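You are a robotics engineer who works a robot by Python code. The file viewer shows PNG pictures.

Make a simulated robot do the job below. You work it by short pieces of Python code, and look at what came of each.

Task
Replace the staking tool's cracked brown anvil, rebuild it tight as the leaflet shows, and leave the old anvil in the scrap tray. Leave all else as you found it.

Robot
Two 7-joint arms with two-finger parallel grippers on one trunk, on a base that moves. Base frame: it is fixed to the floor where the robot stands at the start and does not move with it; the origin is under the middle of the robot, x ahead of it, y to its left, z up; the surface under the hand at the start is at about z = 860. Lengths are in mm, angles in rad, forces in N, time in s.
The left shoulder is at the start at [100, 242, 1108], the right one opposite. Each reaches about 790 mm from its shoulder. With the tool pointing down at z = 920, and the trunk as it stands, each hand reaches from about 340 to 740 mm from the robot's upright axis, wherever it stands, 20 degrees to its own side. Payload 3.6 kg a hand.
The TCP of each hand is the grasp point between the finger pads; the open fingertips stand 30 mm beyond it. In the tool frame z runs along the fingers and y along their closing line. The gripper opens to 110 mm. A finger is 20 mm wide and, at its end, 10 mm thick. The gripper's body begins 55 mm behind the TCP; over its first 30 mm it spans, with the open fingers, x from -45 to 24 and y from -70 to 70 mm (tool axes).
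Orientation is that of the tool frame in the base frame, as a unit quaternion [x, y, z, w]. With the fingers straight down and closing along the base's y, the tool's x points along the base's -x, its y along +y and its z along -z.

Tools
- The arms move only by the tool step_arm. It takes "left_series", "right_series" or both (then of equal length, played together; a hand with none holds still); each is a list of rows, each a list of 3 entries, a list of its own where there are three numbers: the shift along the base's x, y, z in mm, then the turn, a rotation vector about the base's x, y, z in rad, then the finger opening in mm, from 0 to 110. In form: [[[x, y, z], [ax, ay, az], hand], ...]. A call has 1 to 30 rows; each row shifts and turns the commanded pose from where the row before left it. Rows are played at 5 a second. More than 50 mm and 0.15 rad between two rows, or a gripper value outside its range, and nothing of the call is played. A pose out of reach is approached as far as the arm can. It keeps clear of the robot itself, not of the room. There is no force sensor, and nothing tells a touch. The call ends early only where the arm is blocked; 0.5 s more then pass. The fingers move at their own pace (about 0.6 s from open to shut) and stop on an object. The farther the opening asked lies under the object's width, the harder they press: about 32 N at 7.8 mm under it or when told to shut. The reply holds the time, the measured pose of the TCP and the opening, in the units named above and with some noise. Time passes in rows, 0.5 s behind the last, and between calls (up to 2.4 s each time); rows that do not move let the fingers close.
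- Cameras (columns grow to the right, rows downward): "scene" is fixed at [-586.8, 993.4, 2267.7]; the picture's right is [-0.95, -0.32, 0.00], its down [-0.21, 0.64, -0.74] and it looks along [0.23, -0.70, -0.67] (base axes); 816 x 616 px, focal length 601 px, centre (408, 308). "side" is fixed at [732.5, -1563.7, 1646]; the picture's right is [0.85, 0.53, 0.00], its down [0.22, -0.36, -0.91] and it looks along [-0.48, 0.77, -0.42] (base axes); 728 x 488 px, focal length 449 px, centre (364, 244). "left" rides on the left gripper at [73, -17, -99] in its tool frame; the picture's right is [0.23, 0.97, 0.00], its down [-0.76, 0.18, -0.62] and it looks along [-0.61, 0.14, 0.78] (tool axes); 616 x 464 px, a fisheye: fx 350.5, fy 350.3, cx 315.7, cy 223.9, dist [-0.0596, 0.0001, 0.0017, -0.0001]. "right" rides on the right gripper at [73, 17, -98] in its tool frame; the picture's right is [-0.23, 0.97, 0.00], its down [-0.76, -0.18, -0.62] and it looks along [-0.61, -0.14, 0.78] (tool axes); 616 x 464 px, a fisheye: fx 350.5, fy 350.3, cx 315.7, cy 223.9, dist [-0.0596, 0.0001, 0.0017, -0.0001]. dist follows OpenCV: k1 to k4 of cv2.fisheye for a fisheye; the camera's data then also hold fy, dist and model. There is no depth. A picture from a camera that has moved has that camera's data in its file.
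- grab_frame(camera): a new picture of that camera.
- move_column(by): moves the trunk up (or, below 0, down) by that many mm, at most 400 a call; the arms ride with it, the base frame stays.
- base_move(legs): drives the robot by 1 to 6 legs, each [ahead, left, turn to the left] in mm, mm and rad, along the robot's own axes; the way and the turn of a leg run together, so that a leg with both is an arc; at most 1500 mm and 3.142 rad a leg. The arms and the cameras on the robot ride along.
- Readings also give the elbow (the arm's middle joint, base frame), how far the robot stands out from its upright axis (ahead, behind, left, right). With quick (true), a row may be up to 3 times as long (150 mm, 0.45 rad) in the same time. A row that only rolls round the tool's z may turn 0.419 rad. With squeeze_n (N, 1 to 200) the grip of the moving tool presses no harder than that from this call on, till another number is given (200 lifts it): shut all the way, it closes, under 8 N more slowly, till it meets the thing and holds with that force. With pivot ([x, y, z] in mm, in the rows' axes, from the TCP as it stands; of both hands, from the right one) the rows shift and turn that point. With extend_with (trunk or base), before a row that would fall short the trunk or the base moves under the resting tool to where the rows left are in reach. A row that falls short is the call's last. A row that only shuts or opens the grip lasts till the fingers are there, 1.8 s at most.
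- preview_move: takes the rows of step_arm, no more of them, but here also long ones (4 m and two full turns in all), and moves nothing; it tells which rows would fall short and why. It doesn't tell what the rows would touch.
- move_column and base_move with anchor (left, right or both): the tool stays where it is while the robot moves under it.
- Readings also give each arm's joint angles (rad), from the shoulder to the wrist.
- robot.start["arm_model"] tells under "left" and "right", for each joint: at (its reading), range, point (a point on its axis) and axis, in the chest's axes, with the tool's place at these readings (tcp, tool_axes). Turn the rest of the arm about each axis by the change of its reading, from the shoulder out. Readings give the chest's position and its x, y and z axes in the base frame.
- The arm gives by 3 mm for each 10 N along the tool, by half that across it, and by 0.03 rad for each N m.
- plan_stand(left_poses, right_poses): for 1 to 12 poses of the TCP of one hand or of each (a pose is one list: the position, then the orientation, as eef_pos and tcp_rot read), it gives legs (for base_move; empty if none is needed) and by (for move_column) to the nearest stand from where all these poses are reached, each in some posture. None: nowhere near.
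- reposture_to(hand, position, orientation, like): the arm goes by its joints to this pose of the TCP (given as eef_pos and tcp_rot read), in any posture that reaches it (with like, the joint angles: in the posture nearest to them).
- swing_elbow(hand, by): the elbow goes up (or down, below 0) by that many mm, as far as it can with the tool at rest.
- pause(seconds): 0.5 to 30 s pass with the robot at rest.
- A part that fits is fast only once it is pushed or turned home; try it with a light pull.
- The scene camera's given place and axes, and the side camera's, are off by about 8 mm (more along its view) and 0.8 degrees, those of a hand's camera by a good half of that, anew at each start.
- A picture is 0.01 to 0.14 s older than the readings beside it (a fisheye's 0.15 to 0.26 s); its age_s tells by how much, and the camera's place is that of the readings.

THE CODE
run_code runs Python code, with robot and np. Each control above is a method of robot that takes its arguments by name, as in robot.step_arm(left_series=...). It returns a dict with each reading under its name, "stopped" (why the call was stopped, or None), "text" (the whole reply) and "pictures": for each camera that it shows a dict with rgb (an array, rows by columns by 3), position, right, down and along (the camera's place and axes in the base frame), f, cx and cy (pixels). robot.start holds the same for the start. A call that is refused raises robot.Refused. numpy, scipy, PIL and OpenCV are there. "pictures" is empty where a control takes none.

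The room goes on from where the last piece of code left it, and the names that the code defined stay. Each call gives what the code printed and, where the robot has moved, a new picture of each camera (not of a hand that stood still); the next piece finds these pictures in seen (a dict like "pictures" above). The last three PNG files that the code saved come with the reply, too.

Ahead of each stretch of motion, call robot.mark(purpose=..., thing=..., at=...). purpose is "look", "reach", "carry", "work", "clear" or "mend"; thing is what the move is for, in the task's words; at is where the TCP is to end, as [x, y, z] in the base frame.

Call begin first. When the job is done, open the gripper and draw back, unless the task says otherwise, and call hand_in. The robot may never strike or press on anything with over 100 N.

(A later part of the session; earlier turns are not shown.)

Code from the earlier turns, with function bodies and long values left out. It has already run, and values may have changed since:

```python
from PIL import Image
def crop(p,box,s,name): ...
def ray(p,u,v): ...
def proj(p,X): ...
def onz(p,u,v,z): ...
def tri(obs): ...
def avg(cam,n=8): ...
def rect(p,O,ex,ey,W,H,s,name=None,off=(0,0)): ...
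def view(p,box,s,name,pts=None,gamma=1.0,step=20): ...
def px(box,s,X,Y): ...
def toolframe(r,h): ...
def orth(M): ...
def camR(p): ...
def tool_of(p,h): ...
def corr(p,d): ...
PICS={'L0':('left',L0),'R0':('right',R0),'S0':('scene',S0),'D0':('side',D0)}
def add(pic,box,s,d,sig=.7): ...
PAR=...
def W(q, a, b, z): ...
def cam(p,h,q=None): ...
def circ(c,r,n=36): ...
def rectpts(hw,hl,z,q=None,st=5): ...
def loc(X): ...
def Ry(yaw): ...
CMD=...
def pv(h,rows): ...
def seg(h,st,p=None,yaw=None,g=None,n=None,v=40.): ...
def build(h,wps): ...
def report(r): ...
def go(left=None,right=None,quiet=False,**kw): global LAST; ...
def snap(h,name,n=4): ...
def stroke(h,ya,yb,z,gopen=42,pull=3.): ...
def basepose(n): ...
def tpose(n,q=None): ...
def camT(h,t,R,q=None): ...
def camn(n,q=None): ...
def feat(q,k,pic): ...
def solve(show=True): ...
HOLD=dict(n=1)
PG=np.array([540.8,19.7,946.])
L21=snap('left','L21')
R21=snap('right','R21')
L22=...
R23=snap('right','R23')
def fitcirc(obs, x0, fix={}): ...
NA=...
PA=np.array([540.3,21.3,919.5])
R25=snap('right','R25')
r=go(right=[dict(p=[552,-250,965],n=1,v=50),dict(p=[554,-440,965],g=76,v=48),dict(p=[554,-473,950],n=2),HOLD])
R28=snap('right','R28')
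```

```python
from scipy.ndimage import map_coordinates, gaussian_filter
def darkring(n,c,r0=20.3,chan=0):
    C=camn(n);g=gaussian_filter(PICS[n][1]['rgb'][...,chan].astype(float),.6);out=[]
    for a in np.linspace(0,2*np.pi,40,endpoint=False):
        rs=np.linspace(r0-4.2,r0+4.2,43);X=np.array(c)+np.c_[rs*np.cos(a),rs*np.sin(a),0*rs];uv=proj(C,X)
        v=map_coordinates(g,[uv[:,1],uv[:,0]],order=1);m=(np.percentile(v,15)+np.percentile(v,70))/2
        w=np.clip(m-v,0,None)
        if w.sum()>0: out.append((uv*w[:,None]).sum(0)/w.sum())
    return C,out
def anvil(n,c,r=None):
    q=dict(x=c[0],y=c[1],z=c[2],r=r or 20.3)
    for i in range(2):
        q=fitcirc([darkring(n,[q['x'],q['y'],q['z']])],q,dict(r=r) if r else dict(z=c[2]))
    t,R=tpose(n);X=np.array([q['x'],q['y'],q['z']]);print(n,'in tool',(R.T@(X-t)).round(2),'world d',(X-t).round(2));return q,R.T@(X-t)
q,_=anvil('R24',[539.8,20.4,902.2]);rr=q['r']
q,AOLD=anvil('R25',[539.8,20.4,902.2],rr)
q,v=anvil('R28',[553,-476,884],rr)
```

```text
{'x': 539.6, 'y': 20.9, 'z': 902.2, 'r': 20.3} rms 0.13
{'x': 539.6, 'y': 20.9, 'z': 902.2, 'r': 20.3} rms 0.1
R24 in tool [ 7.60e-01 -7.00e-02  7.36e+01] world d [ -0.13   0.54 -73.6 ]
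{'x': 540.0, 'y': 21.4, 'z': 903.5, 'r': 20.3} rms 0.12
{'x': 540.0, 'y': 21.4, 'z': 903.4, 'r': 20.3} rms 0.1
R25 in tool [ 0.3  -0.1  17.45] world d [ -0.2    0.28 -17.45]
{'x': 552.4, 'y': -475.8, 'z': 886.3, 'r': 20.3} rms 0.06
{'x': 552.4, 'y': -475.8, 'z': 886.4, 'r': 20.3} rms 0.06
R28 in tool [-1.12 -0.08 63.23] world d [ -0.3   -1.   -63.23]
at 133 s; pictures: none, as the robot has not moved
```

```python
r=go(right=[dict(p=[553.9,-474.3,918],g=72,n=2),dict(p=[553.9,-474.3,904.3],g=70,n=2),dict(g=0)])
if 52<r['right_finger_gap']<58:
    robot.mark(purpose='carry',thing='new anvil',at=[540,21,919.5])
    r=go(right=[dict(p=[553.9,-474.3,925],n=2),dict(p=[553,-440,965],n=2),dict(p=[548,-200,1015],v=48),dict(p=[544,-50,1022],v=48),dict(p=[541,10,1012],n=2),dict(p=[540.3,21.3,975],n=2),dict(p=[540.3,21.3,940],n=2),HOLD])
    R29=snap('right','R29')
    t,R=tpose('R29');q,ANEW=anvil('R29',t+R@AOLD,rr)
    pts=np.vstack([circ(W(PAR,0,s*PAR['d'],PAR['zs']),3,12) for s in(-1,1)]+[circ(W(PAR,0,0,887),36),rectpts(PAR['bw'],PAR['bl'],PAR['z0']+PAR['bh'])])
    view(R29,(150,0,480,290),4,'a.png',proj(camn('R29'),pts),gamma=.8)
```

```text
left cmd [ 482.  250. 1032.] -1.417 err [-2.1  0.1 -0.9] [-0.     0.003 -0.004] gap 58.0 j [2.124, 0.92, -1.611, 1.901, 2.564, -2.126, 0.309]
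right cmd [ 553.9 -474.3  904.3] -1.421 err [ 0.5 -2.2  0.8] [0.005 0.003 0.003] gap 55.3 j [2.077, 1.075, -2.039, 1.316, -1.885, 1.67, -2.037]
t 135.3 stopped None chest [82.1, 0.4, 1111.4]
left cmd [ 482.  250. 1032.] -1.417 err [-1.8  0.3 -1. ] [-0.     0.003 -0.004] gap 58.0 j [2.117, 0.92, -1.611, 1.899, 2.559, -2.122, 0.305]
right cmd [540.3  21.3 940. ] -1.421 err [ 0.4 -1.3 -0.6] [-0.     0.003  0.003] gap 55.3 j [1.986, 0.073, -1.778, 1.307, -1.864, 1.726, -1.056]
t 139.7 stopped None chest [81.1, 0.5, 1111.8]
R29 tool [539.49  21.31 938.49] d [-0.81  0.01 -1.51] [0.0002 0.0001 0.0055]
{'x': 539.8, 'y': 21.2, 'z': 920.0, 'r': 20.3} rms 0.06
{'x': 539.8, 'y': 21.2, 'z': 920.0, 'r': 20.3} rms 0.08
R29 in tool [ 0.61 -0.16 18.9 ] world d [ -0.28   0.58 -18.9 ]
at 140 s; pictures: scene, right, side, a.png
```

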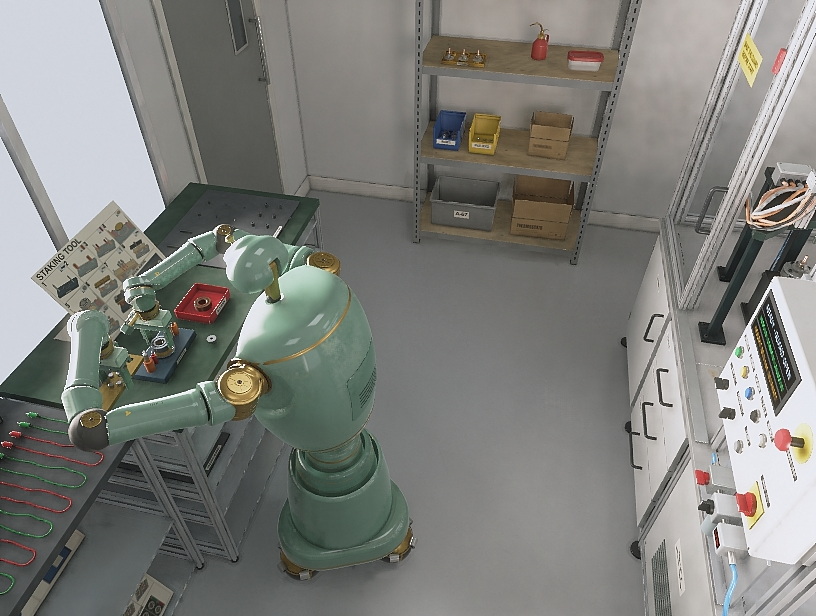

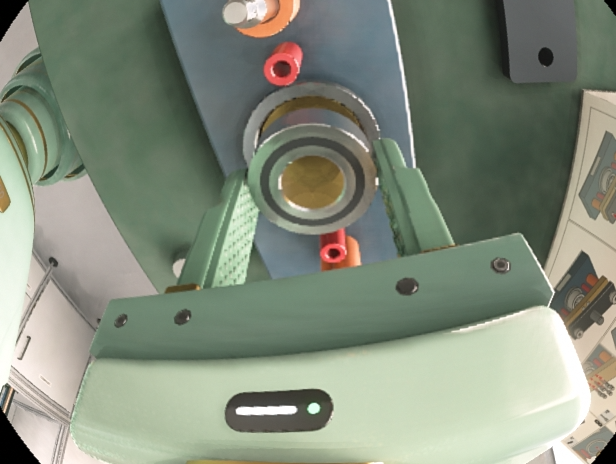

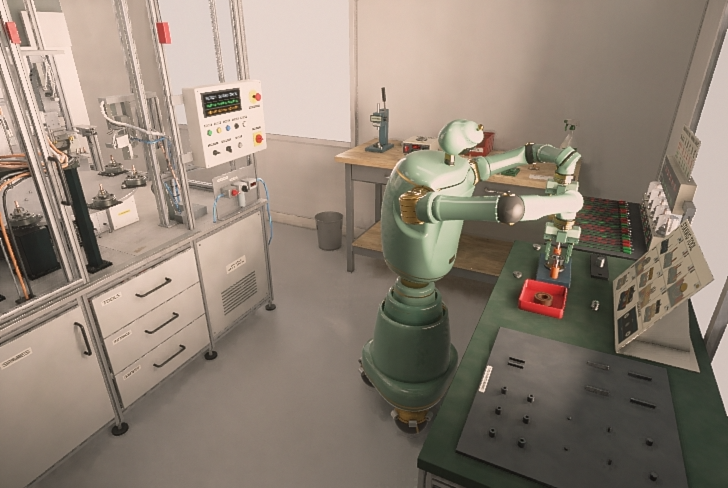

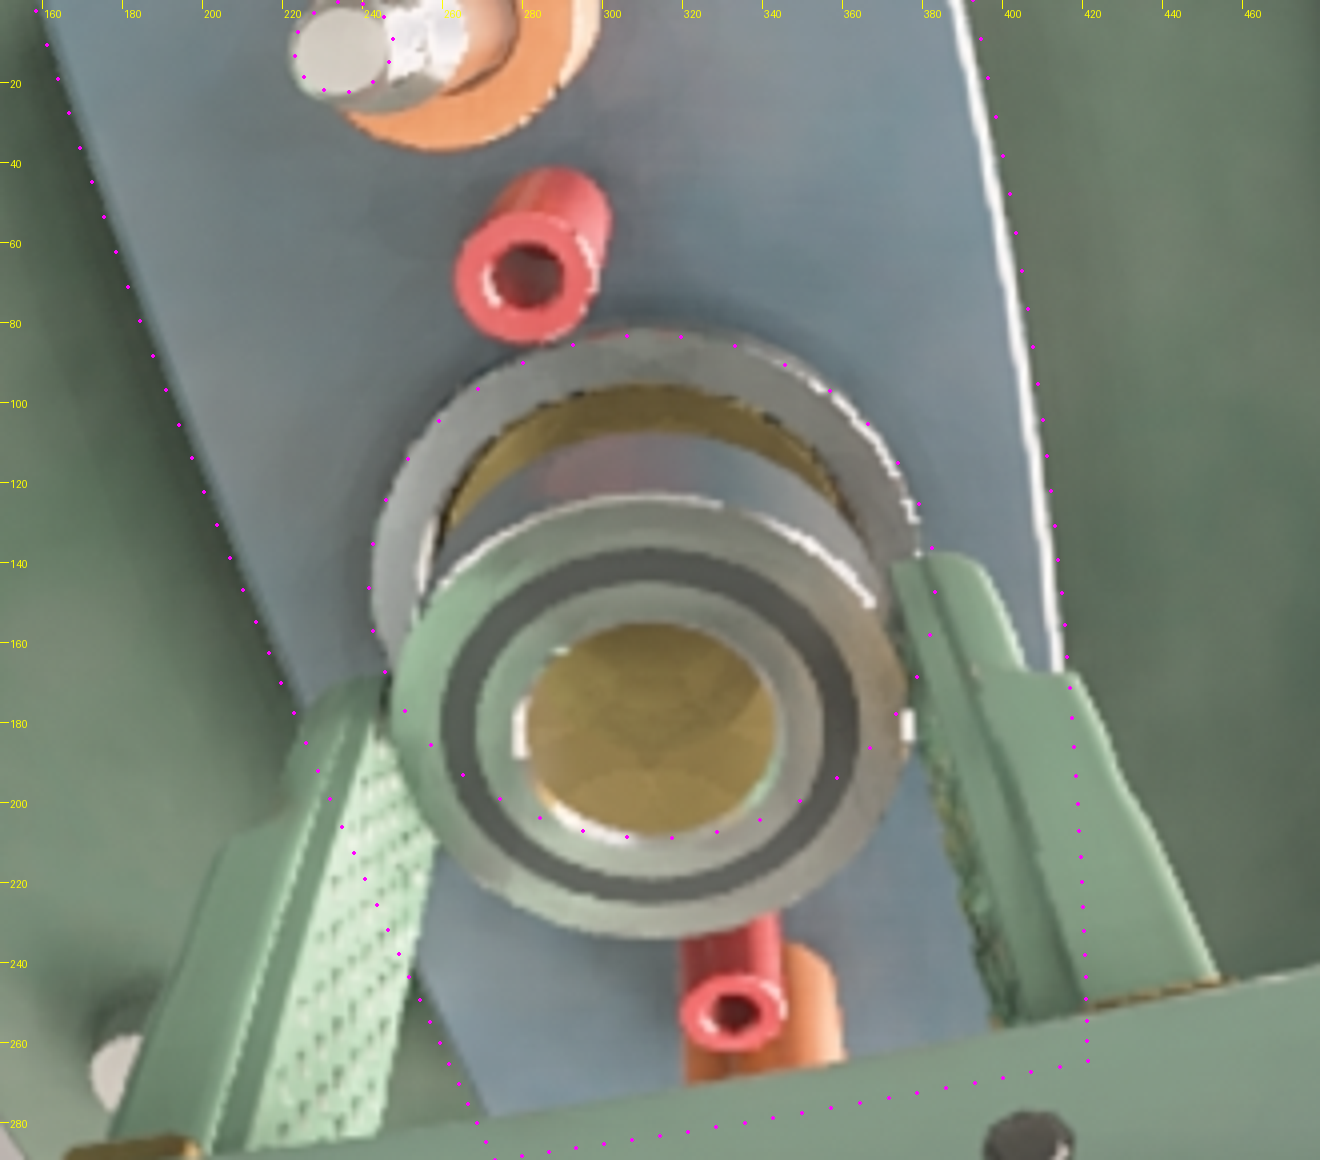

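```python
r=go(right=[dict(p=[540.3,21.2,930],n=2),dict(p=[540.3,21.2,919.5],n=4),HOLD])
R30=snap('right','R30')
t,R=tpose('R30');q,_=anvil('R30',t+R@ANEW,rr)
Image.fromarray(np.hstack([R25['rgb'][0:290,180:450],R30['rgb'][0:290,180:450]])).resize((1620,870),Image.BICUBIC).save('a.png')
```

```text
left cmd [ 482.  250. 1032.] -1.417 err [-2.3  0.2 -0.9] [-0.     0.003 -0.004] gap 58.0 j [2.115, 0.92, -1.611, 1.899, 2.557, -2.122, 0.305]
right cmd [540.3  21.2 919.5] -1.421 err [-0.1  0.3  2.6] [0.001 0.004 0.003] gap 55.3 j [1.953, 0.075, -1.789, 1.309, -1.878, 1.696, -1.038]
t 141.3 stopped None chest [80.8, -0.1, 1113.3]
R30 tool [540.38  20.58 922.08] d [ 0.08 -0.62  2.58] [0.0018 0.0019 0.0038]
{'x': 540.0, 'y': 21.5, 'z': 903.1, 'r': 20.3} rms 0.06
{'x': 540.0, 'y': 21.5, 'z': 903.1, 'r': 20.3} rms 0.06
R30 in tool [ 0.5  -0.17 18.97] world d [ -0.3    0.49 -18.97]
at 141 s; pictures: scene, right, side, a.png
```

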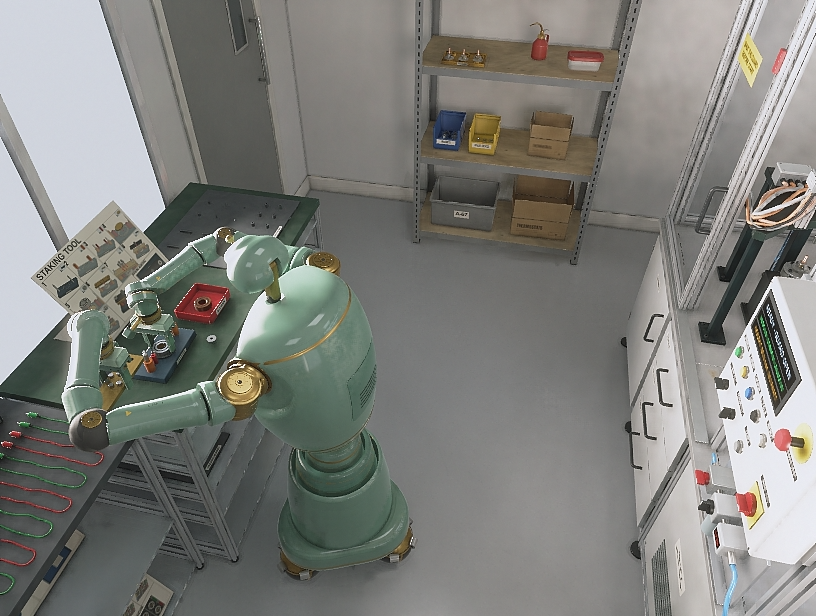

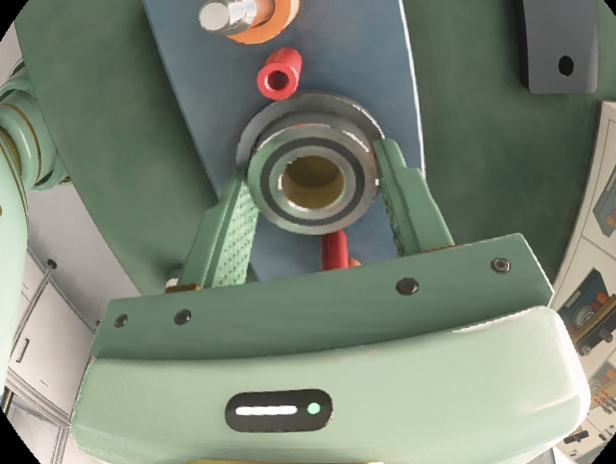

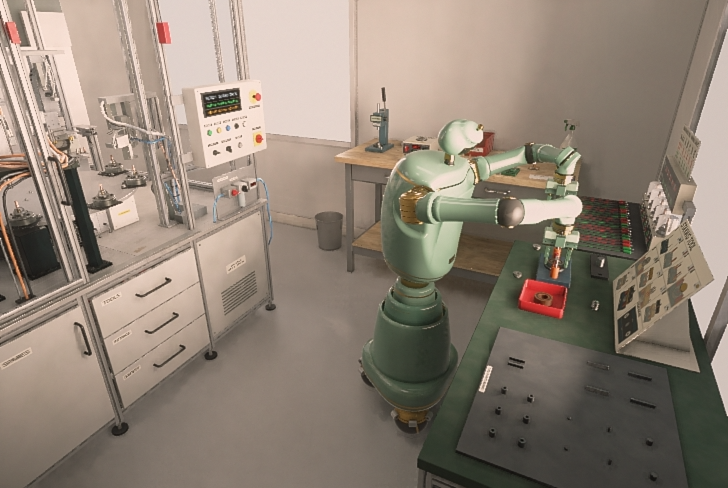

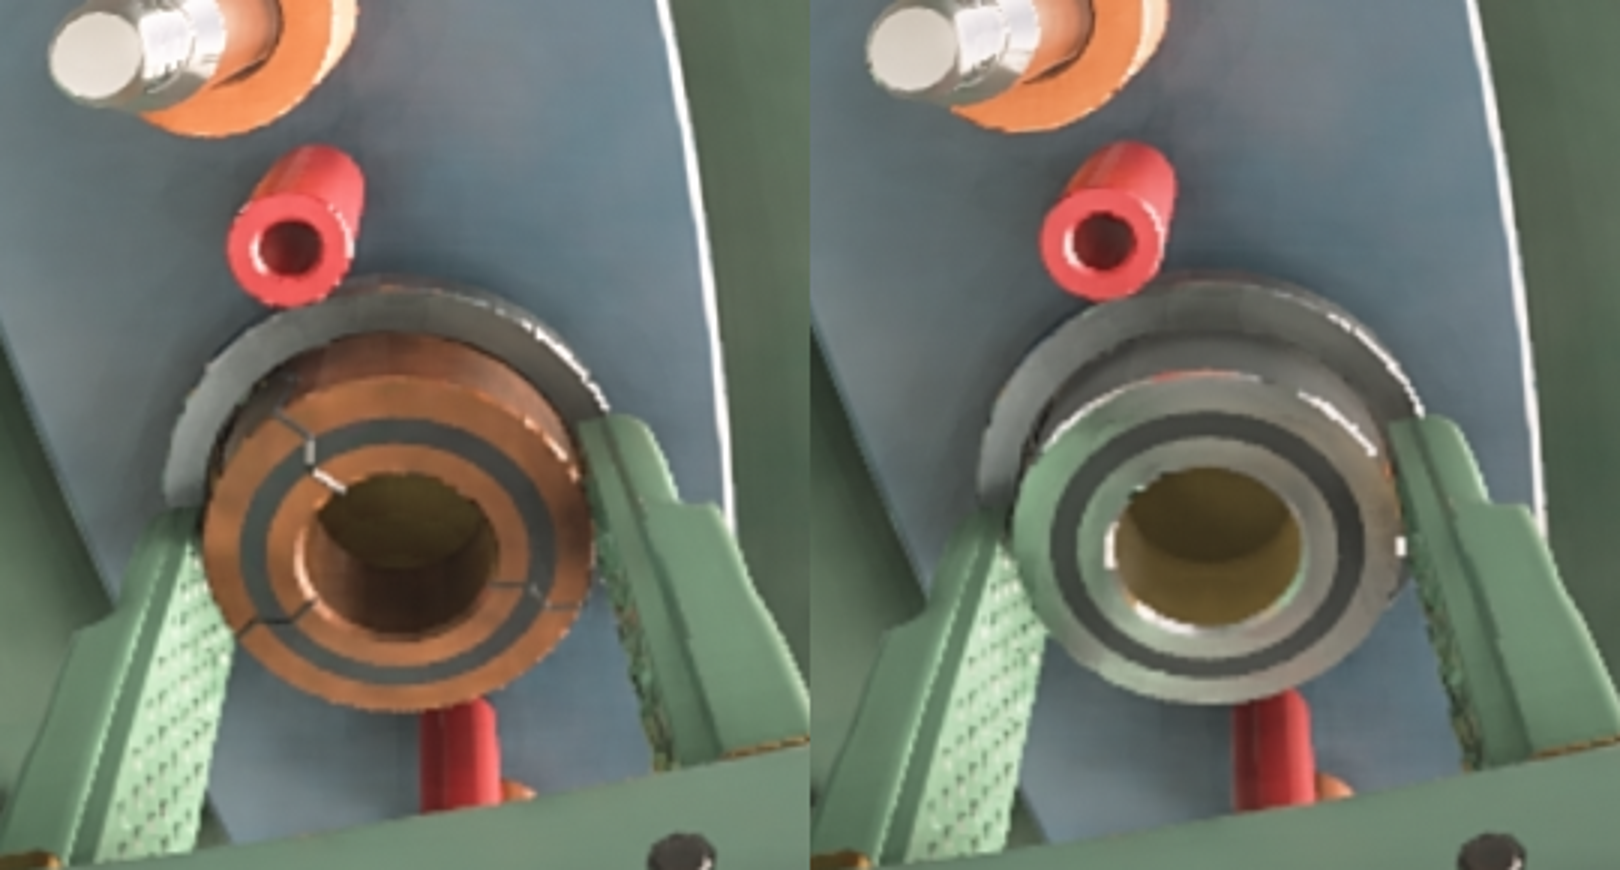

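```python
robot.mark(purpose='clear',thing='new anvil',at=[515,-185,1020])
r=go(right=[dict(g=72),dict(p=[540.3,21.2,950],n=2),dict(p=[540,10,1008],n=2),dict(p=[515,-185,1020],yaw=.15,g=70),HOLD])
R31=snap('right','R31');L31=snap('left','L31')
Image.fromarray(np.hstack([R23['rgb'][60:230,430:616],R31['rgb'][60:230,430:616]])).resize((1488,680),Image.BICUBIC).save('a.png')
Image.fromarray(np.hstack([L22['rgb'][0:290,200:480],L31['rgb'][0:290,200:480]])).resize((1400,725),Image.BICUBIC).save('b.png')
```

```text
left cmd [ 482.  250. 1032.] -1.417 err [-2.   0.3 -1. ] [-0.     0.003 -0.004] gap 58.0 j [2.115, 0.92, -1.611, 1.899, 2.559, -2.122, 0.305]
right cmd [ 515. -185. 1020.] 0.15 err [ 1.5 -0.4  1.5] [-0.004  0.002  0.008] gap 70.8 j [2.295, 0.661, -1.918, 1.742, -1.752, 1.794, -2.866]
t 145.3 stopped None chest [81.1, -0.0, 1113.2]
R31 tool [ 514.68 -186.2  1021.28] d [-0.32 -1.2   1.28] [-0.0033  0.0005  0.0097]
L31 tool [ 480.26  249.81 1031.83] d [-1.74 -0.19 -0.17] [ 0.0013  0.003  -0.0032]
at 145 s; pictures: scene, right, side, a.png, b.png
```

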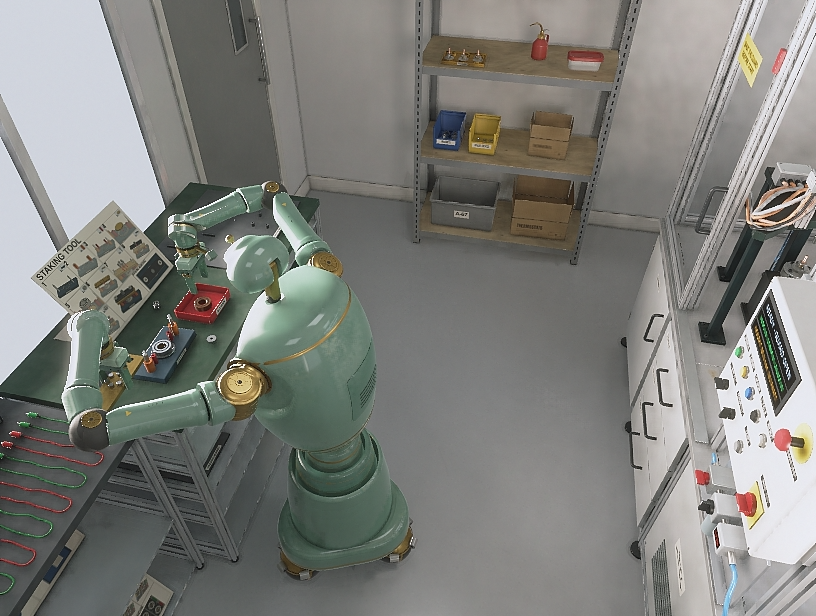

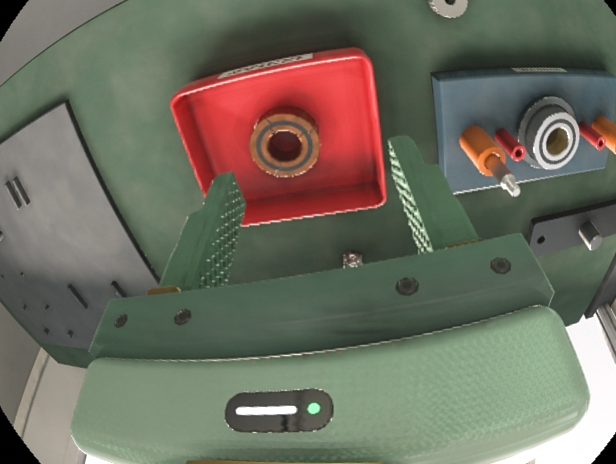

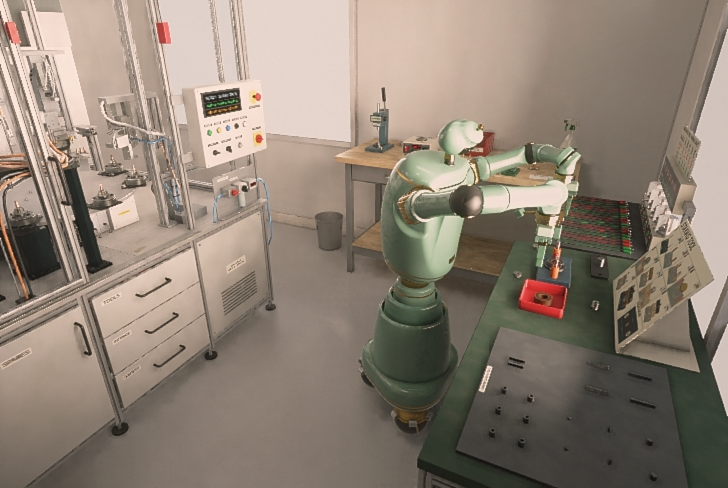

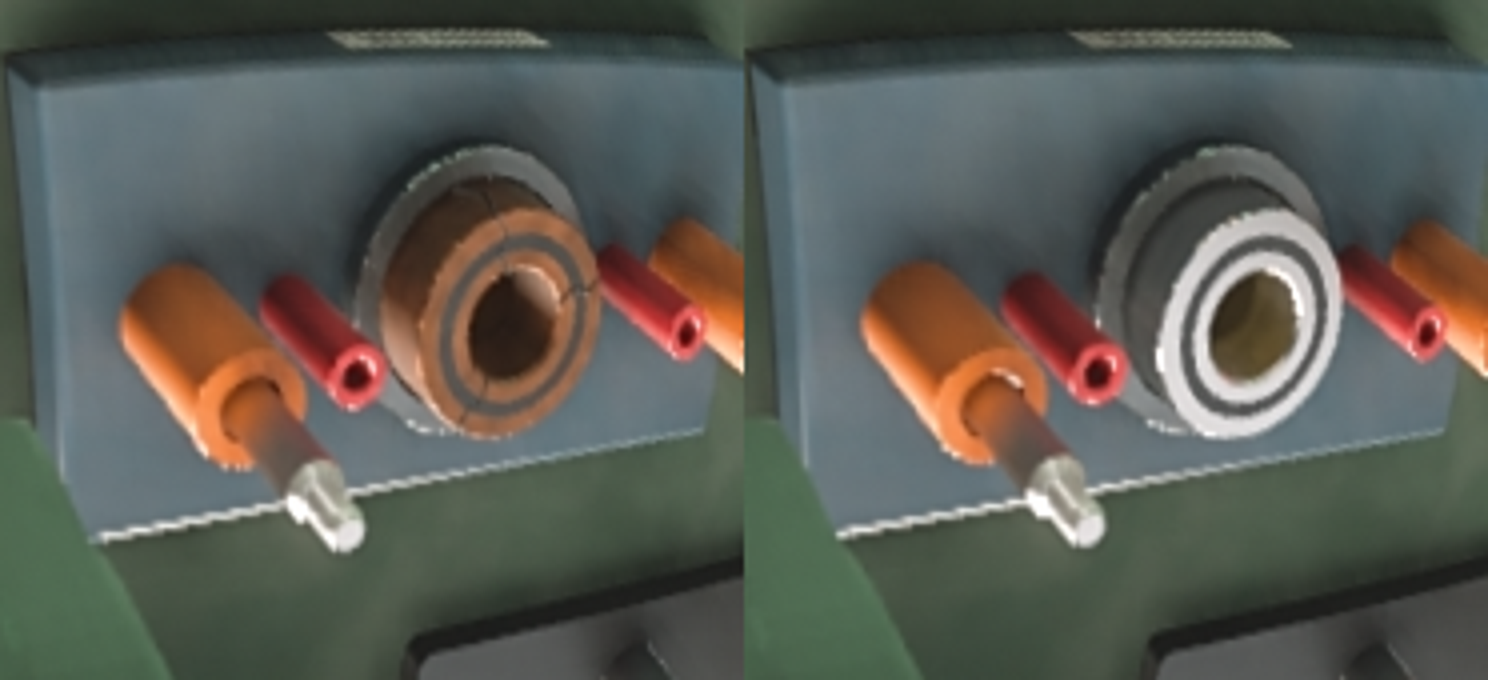

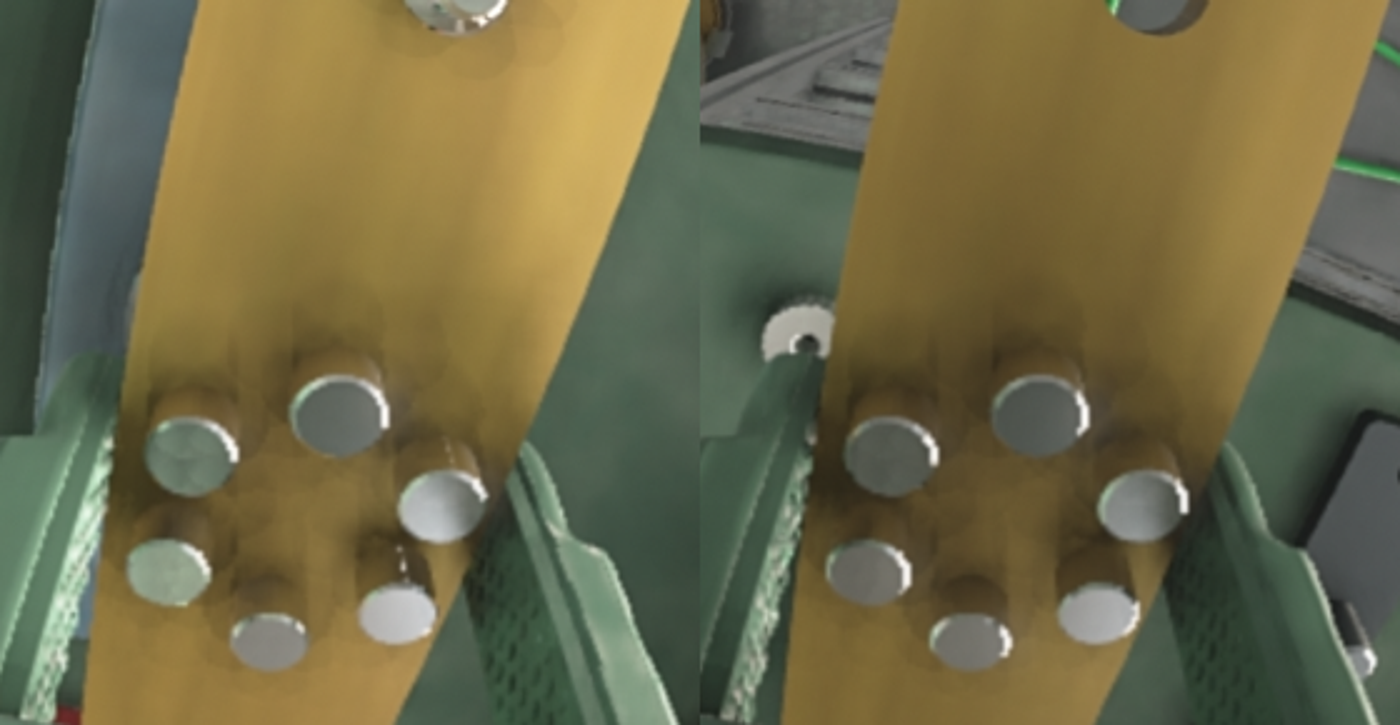

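```python
robot.mark(purpose='carry',thing='guide plate with punches',at=[541,20,946])
r=go(left=[dict(p=[490,220,1035],n=2),dict(p=[530,60,1038],n=5),dict(p=PG+[0,0,82],n=2),dict(p=PG+[0,0,56],n=2),dict(p=PG+[0,0,48],n=2),HOLD])
L32=snap('left','L32');R32=snap('right','R32')
pts=np.vstack([circ(W(PAR,0,s*PAR['d'],930.5+48),6.5,16) for s in(-1,1)]+[rectpts(29,94,930.5+48),rectpts(PAR['bw'],PAR['bl'],PAR['z0']+PAR['bh'])])
view(L32,(180,0,480,290),4,'a.png',proj(camn('L32'),pts),gamma=.8);view(R32,(420,60,616,270),6,'b.png',proj(camn('R32'),pts),gamma=.8)
```

```text
left cmd [540.8  19.7 994. ] -1.417 err [-1.3  0.6 -0.2] [-0.     0.003 -0.004] gap 58.0 j [1.99, 0.202, -1.602, 1.393, 2.407, -1.972, 0.419]
right cmd [ 515. -185. 1020.] 0.15 err [-0.4 -0.4  1.4] [-0.004  0.002  0.006] gap 70.8 j [2.299, 0.663, -1.918, 1.744, -1.752, 1.798, -2.864]
t 148.4 stopped None chest [82.2, -0.0, 1111.5]
L32 tool [540.62  20.31 992.88] d [-0.18  0.61 -1.12] [ 0.0018  0.0036 -0.0014]
R32 tool [ 514.74 -187.58 1020.03] d [-0.26 -2.58  0.03] [-0.0029  0.0038  0.0068]
at 148 s; pictures: scene, left, side, a.png, b.png
```

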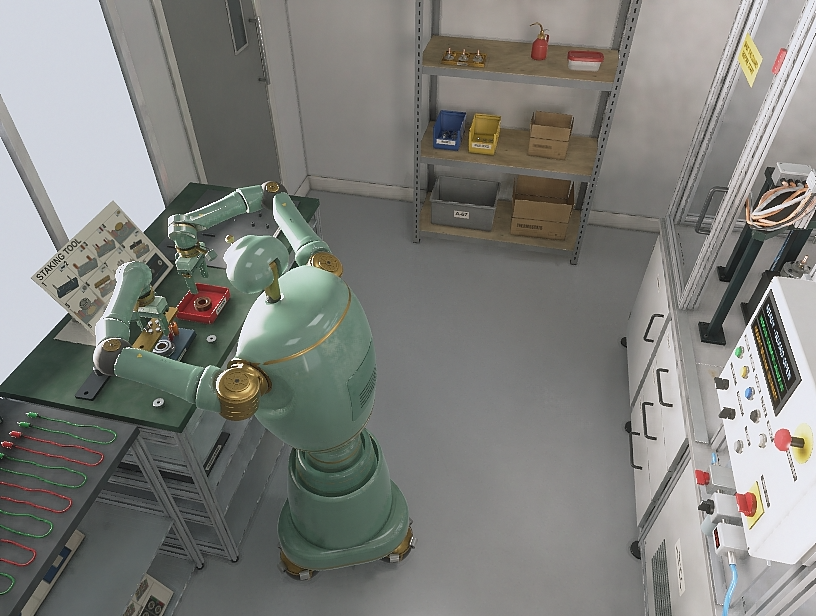

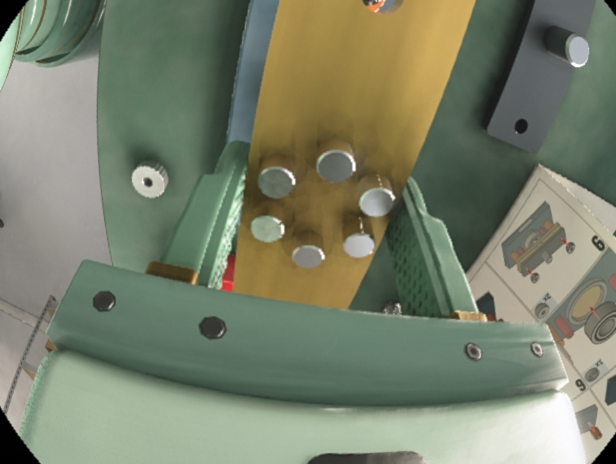

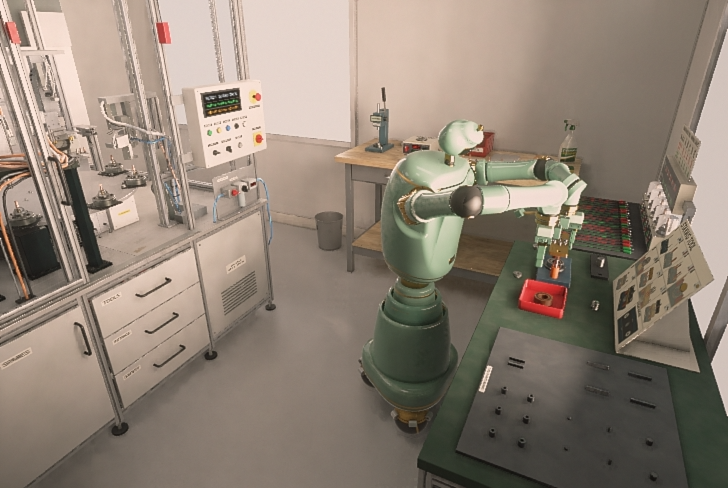

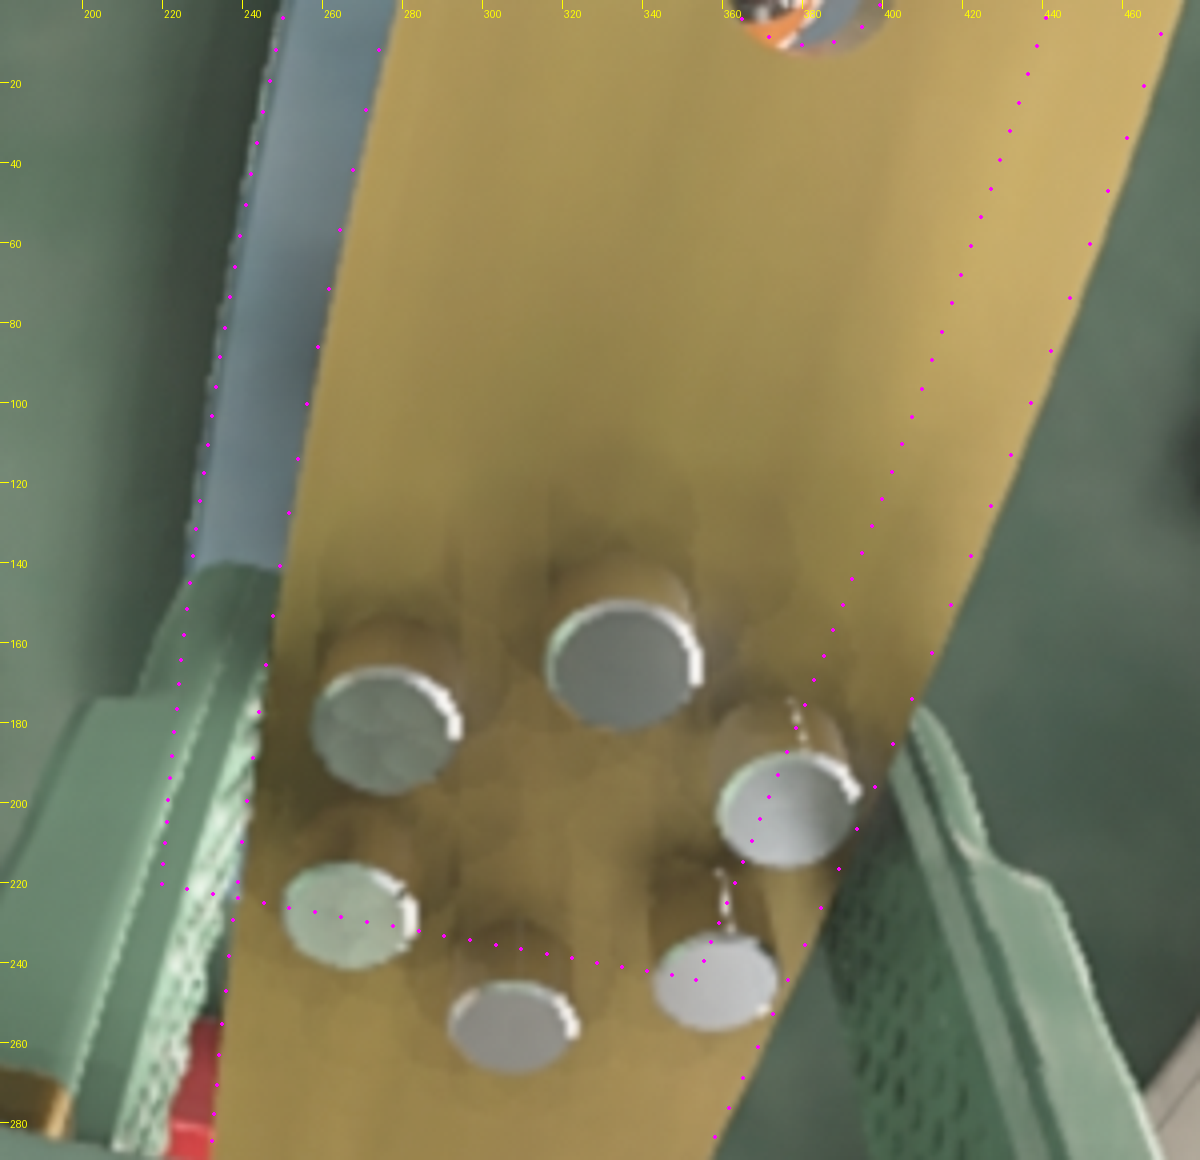

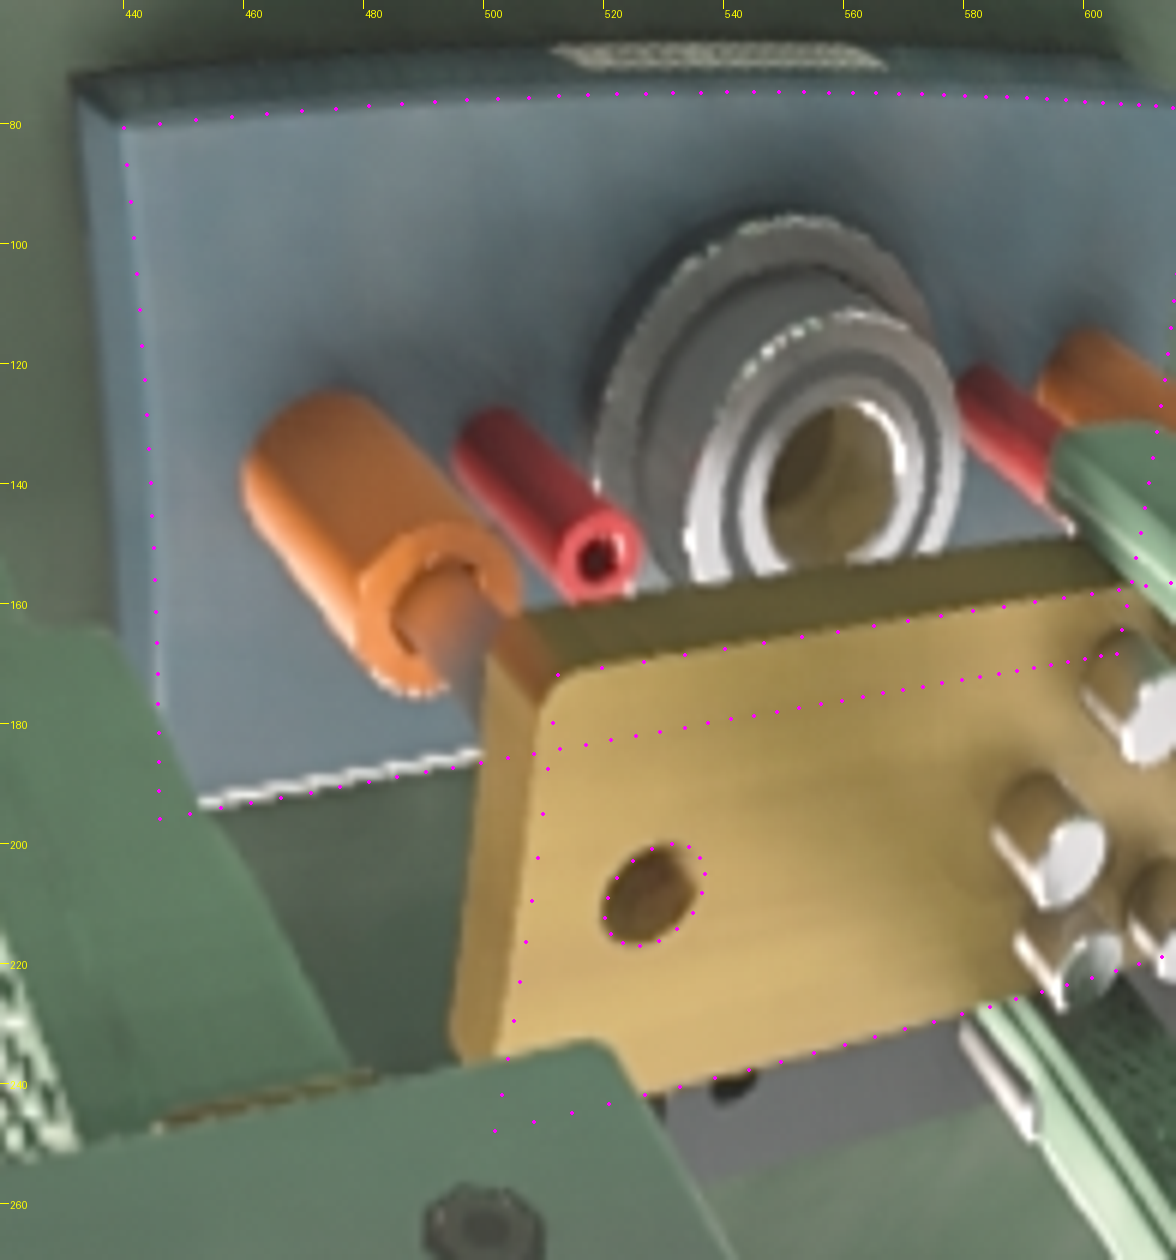

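```python
def zerr(h): return LAST[h+'_eef_pos'][2]-CMD[h]['p'][2]
r=go(left=[dict(p=PG+[0.2,0.2,38],n=3)])
if zerr('left')<1.8:
    r=go(left=[dict(p=PG+[0.2,0.3,25],n=4)])
    if zerr('left')<1.8:
        r=go(left=[dict(p=PG+[0.2,0.3,6],n=4),dict(p=PG+[0.2,0.3,-2.5],n=3),HOLD])
L33=snap('left','L33');R33=snap('right','R33')
Image.fromarray(np.hstack([R21['rgb'][60:230,430:616],R33['rgb'][60:230,430:616]])).resize((1488,680),Image.BICUBIC).save('a.png')
Image.fromarray(np.hstack([L21['rgb'][0:290,200:480],L33['rgb'][0:290,200:480]])).resize((1400,725),Image.BICUBIC).save('b.png')
```

```text
left cmd [541.   19.9 984. ] -1.417 err [-1.6  0.3 -1.5] [-0.     0.003 -0.004] gap 58.0 j [1.969, 0.206, -1.606, 1.401, 2.379, -1.957, 0.415]
right cmd [ 515. -185. 1020.] 0.15 err [-0.4 -0.4  1.4] [-0.004  0.002  0.006] gap 70.8 j [2.299, 0.663, -1.918, 1.744, -1.752, 1.798, -2.864]
t 149.5 stopped None chest [82.3, 0.1, 1111.5]
left cmd [541.  20. 971.] -1.417 err [-0.3  1.7 -1.8] [-0.     0.003 -0.004] gap 58.0 j [1.943, 0.209, -1.609, 1.412, 2.344, -1.936, 0.41]
right cmd [ 515. -185. 1020.] 0.15 err [-0.4 -0.4  1.4] [-0.004  0.002  0.006] gap 70.8 j [2.299, 0.663, -1.918, 1.744, -1.752, 1.798, -2.864]
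t 150.7 stopped None chest [82.3, -0.0, 1111.5]
left cmd [541.   20.  943.5] -1.417 err [-1.3  0.8  1.6] [-0.     0.003 -0.001] gap 58.0 j [1.892, 0.213, -1.616, 1.421, 2.279, -1.897, 0.396]
right cmd [ 515. -185. 1020.] 0.15 err [-0.6 -0.1  0.9] [-0.004  0.002  0.006] gap 70.8 j [2.299, 0.663, -1.918, 1.744, -1.752, 1.798, -2.864]
t 152.3 stopped None chest [80.0, 0.3, 1111.1]
L33 tool [539.52  20.42 944.71] d [-1.48  0.42  1.21] [ 0.0006  0.0052 -0.0006]
R33 tool [ 513.53 -186.23 1021.08] d [-1.47 -1.23  1.08] [-0.0033  0.0019  0.0067]
at 152 s; pictures: scene, left, side, a.png, b.png
```

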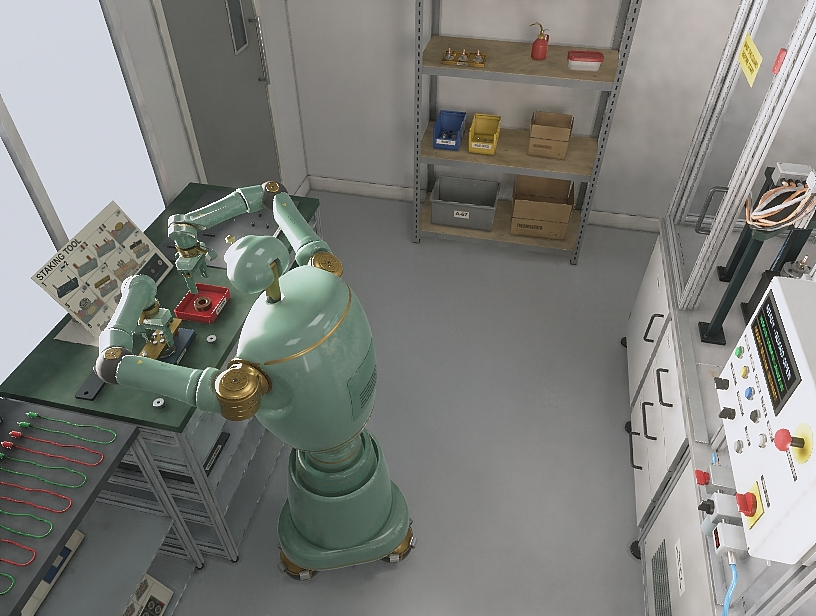

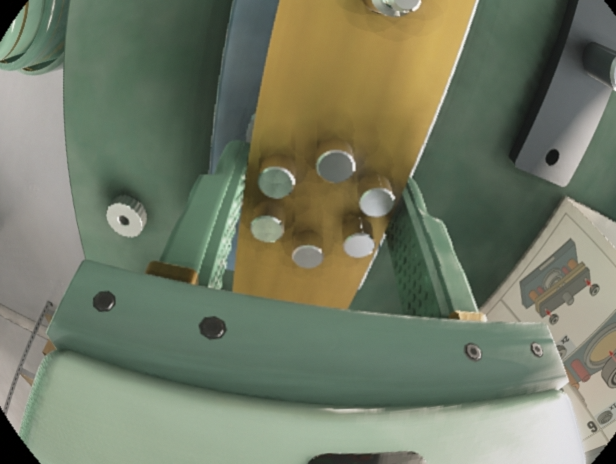

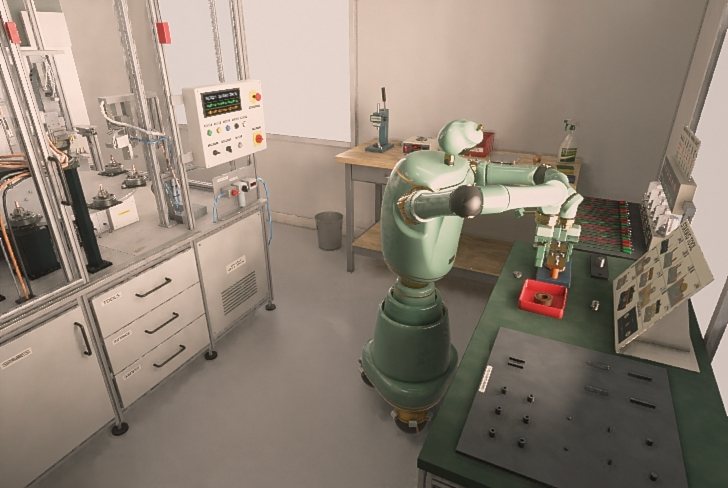

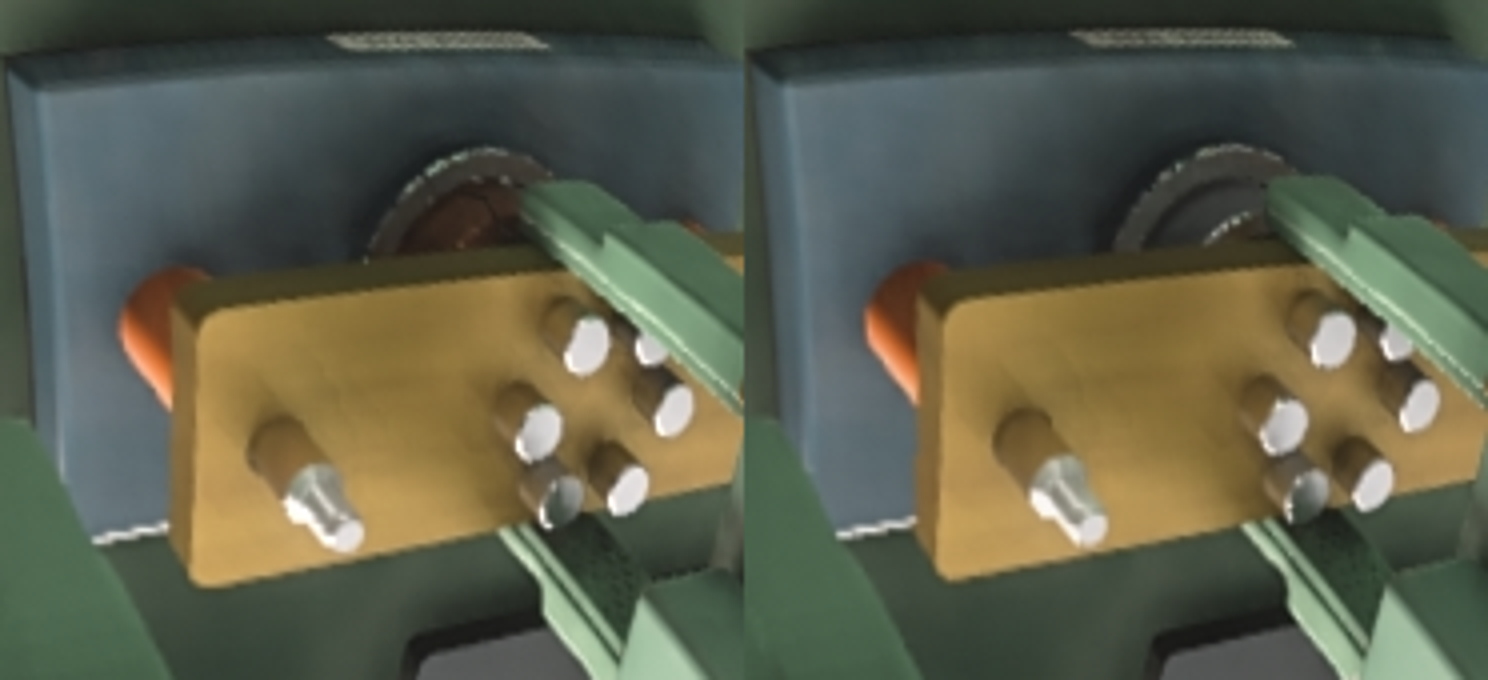

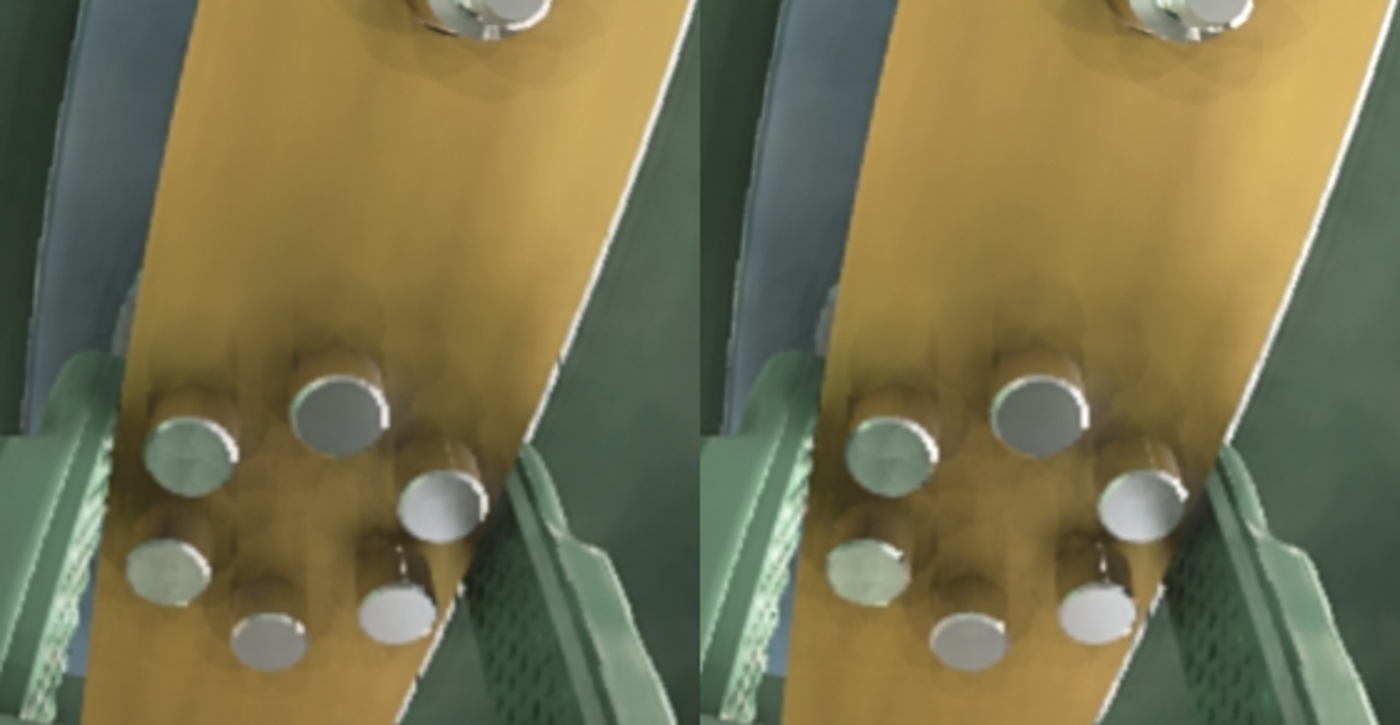

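```python
robot.mark(purpose='clear',thing='guide plate',at=[541,20,1010])
r=go(left=[dict(g=74),dict(p=[541,20,965],n=2),dict(p=[545,23,1008],n=2)],quiet=True)
robot.mark(purpose='reach',thing='top plate',at=[675,150,901])
r=go(left=[dict(p=[630,110,1010],yaw=-.4,g=52),dict(p=[675,150,945],yaw=.15,g=42),HOLD])
L34=snap('left','L34')
view(L34,(70,0,560,280),3,'a.png',gamma=.7)
```

```text
left cmd [675. 150. 945.] 0.15 err [-2.1  2.  -0.1] [ 0.002  0.002 -0.004] gap 41.8 j [1.95, 0.178, -1.878, 0.735, 2.449, -1.813, 1.236]
right cmd [ 515. -185. 1020.] 0.15 err [-0.9 -0.3  1.2] [-0.004 -0.     0.006] gap 70.8 j [2.299, 0.663, -1.918, 1.744, -1.752, 1.798, -2.864]
t 157.5 stopped None chest [79.9, 0.1, 1110.9]
L34 tool [672.47 150.64 942.71] d [-2.53  0.64 -2.29] [ 0.0028  0.0025 -0.0065]
at 157 s; pictures: scene, left, side, a.png
```

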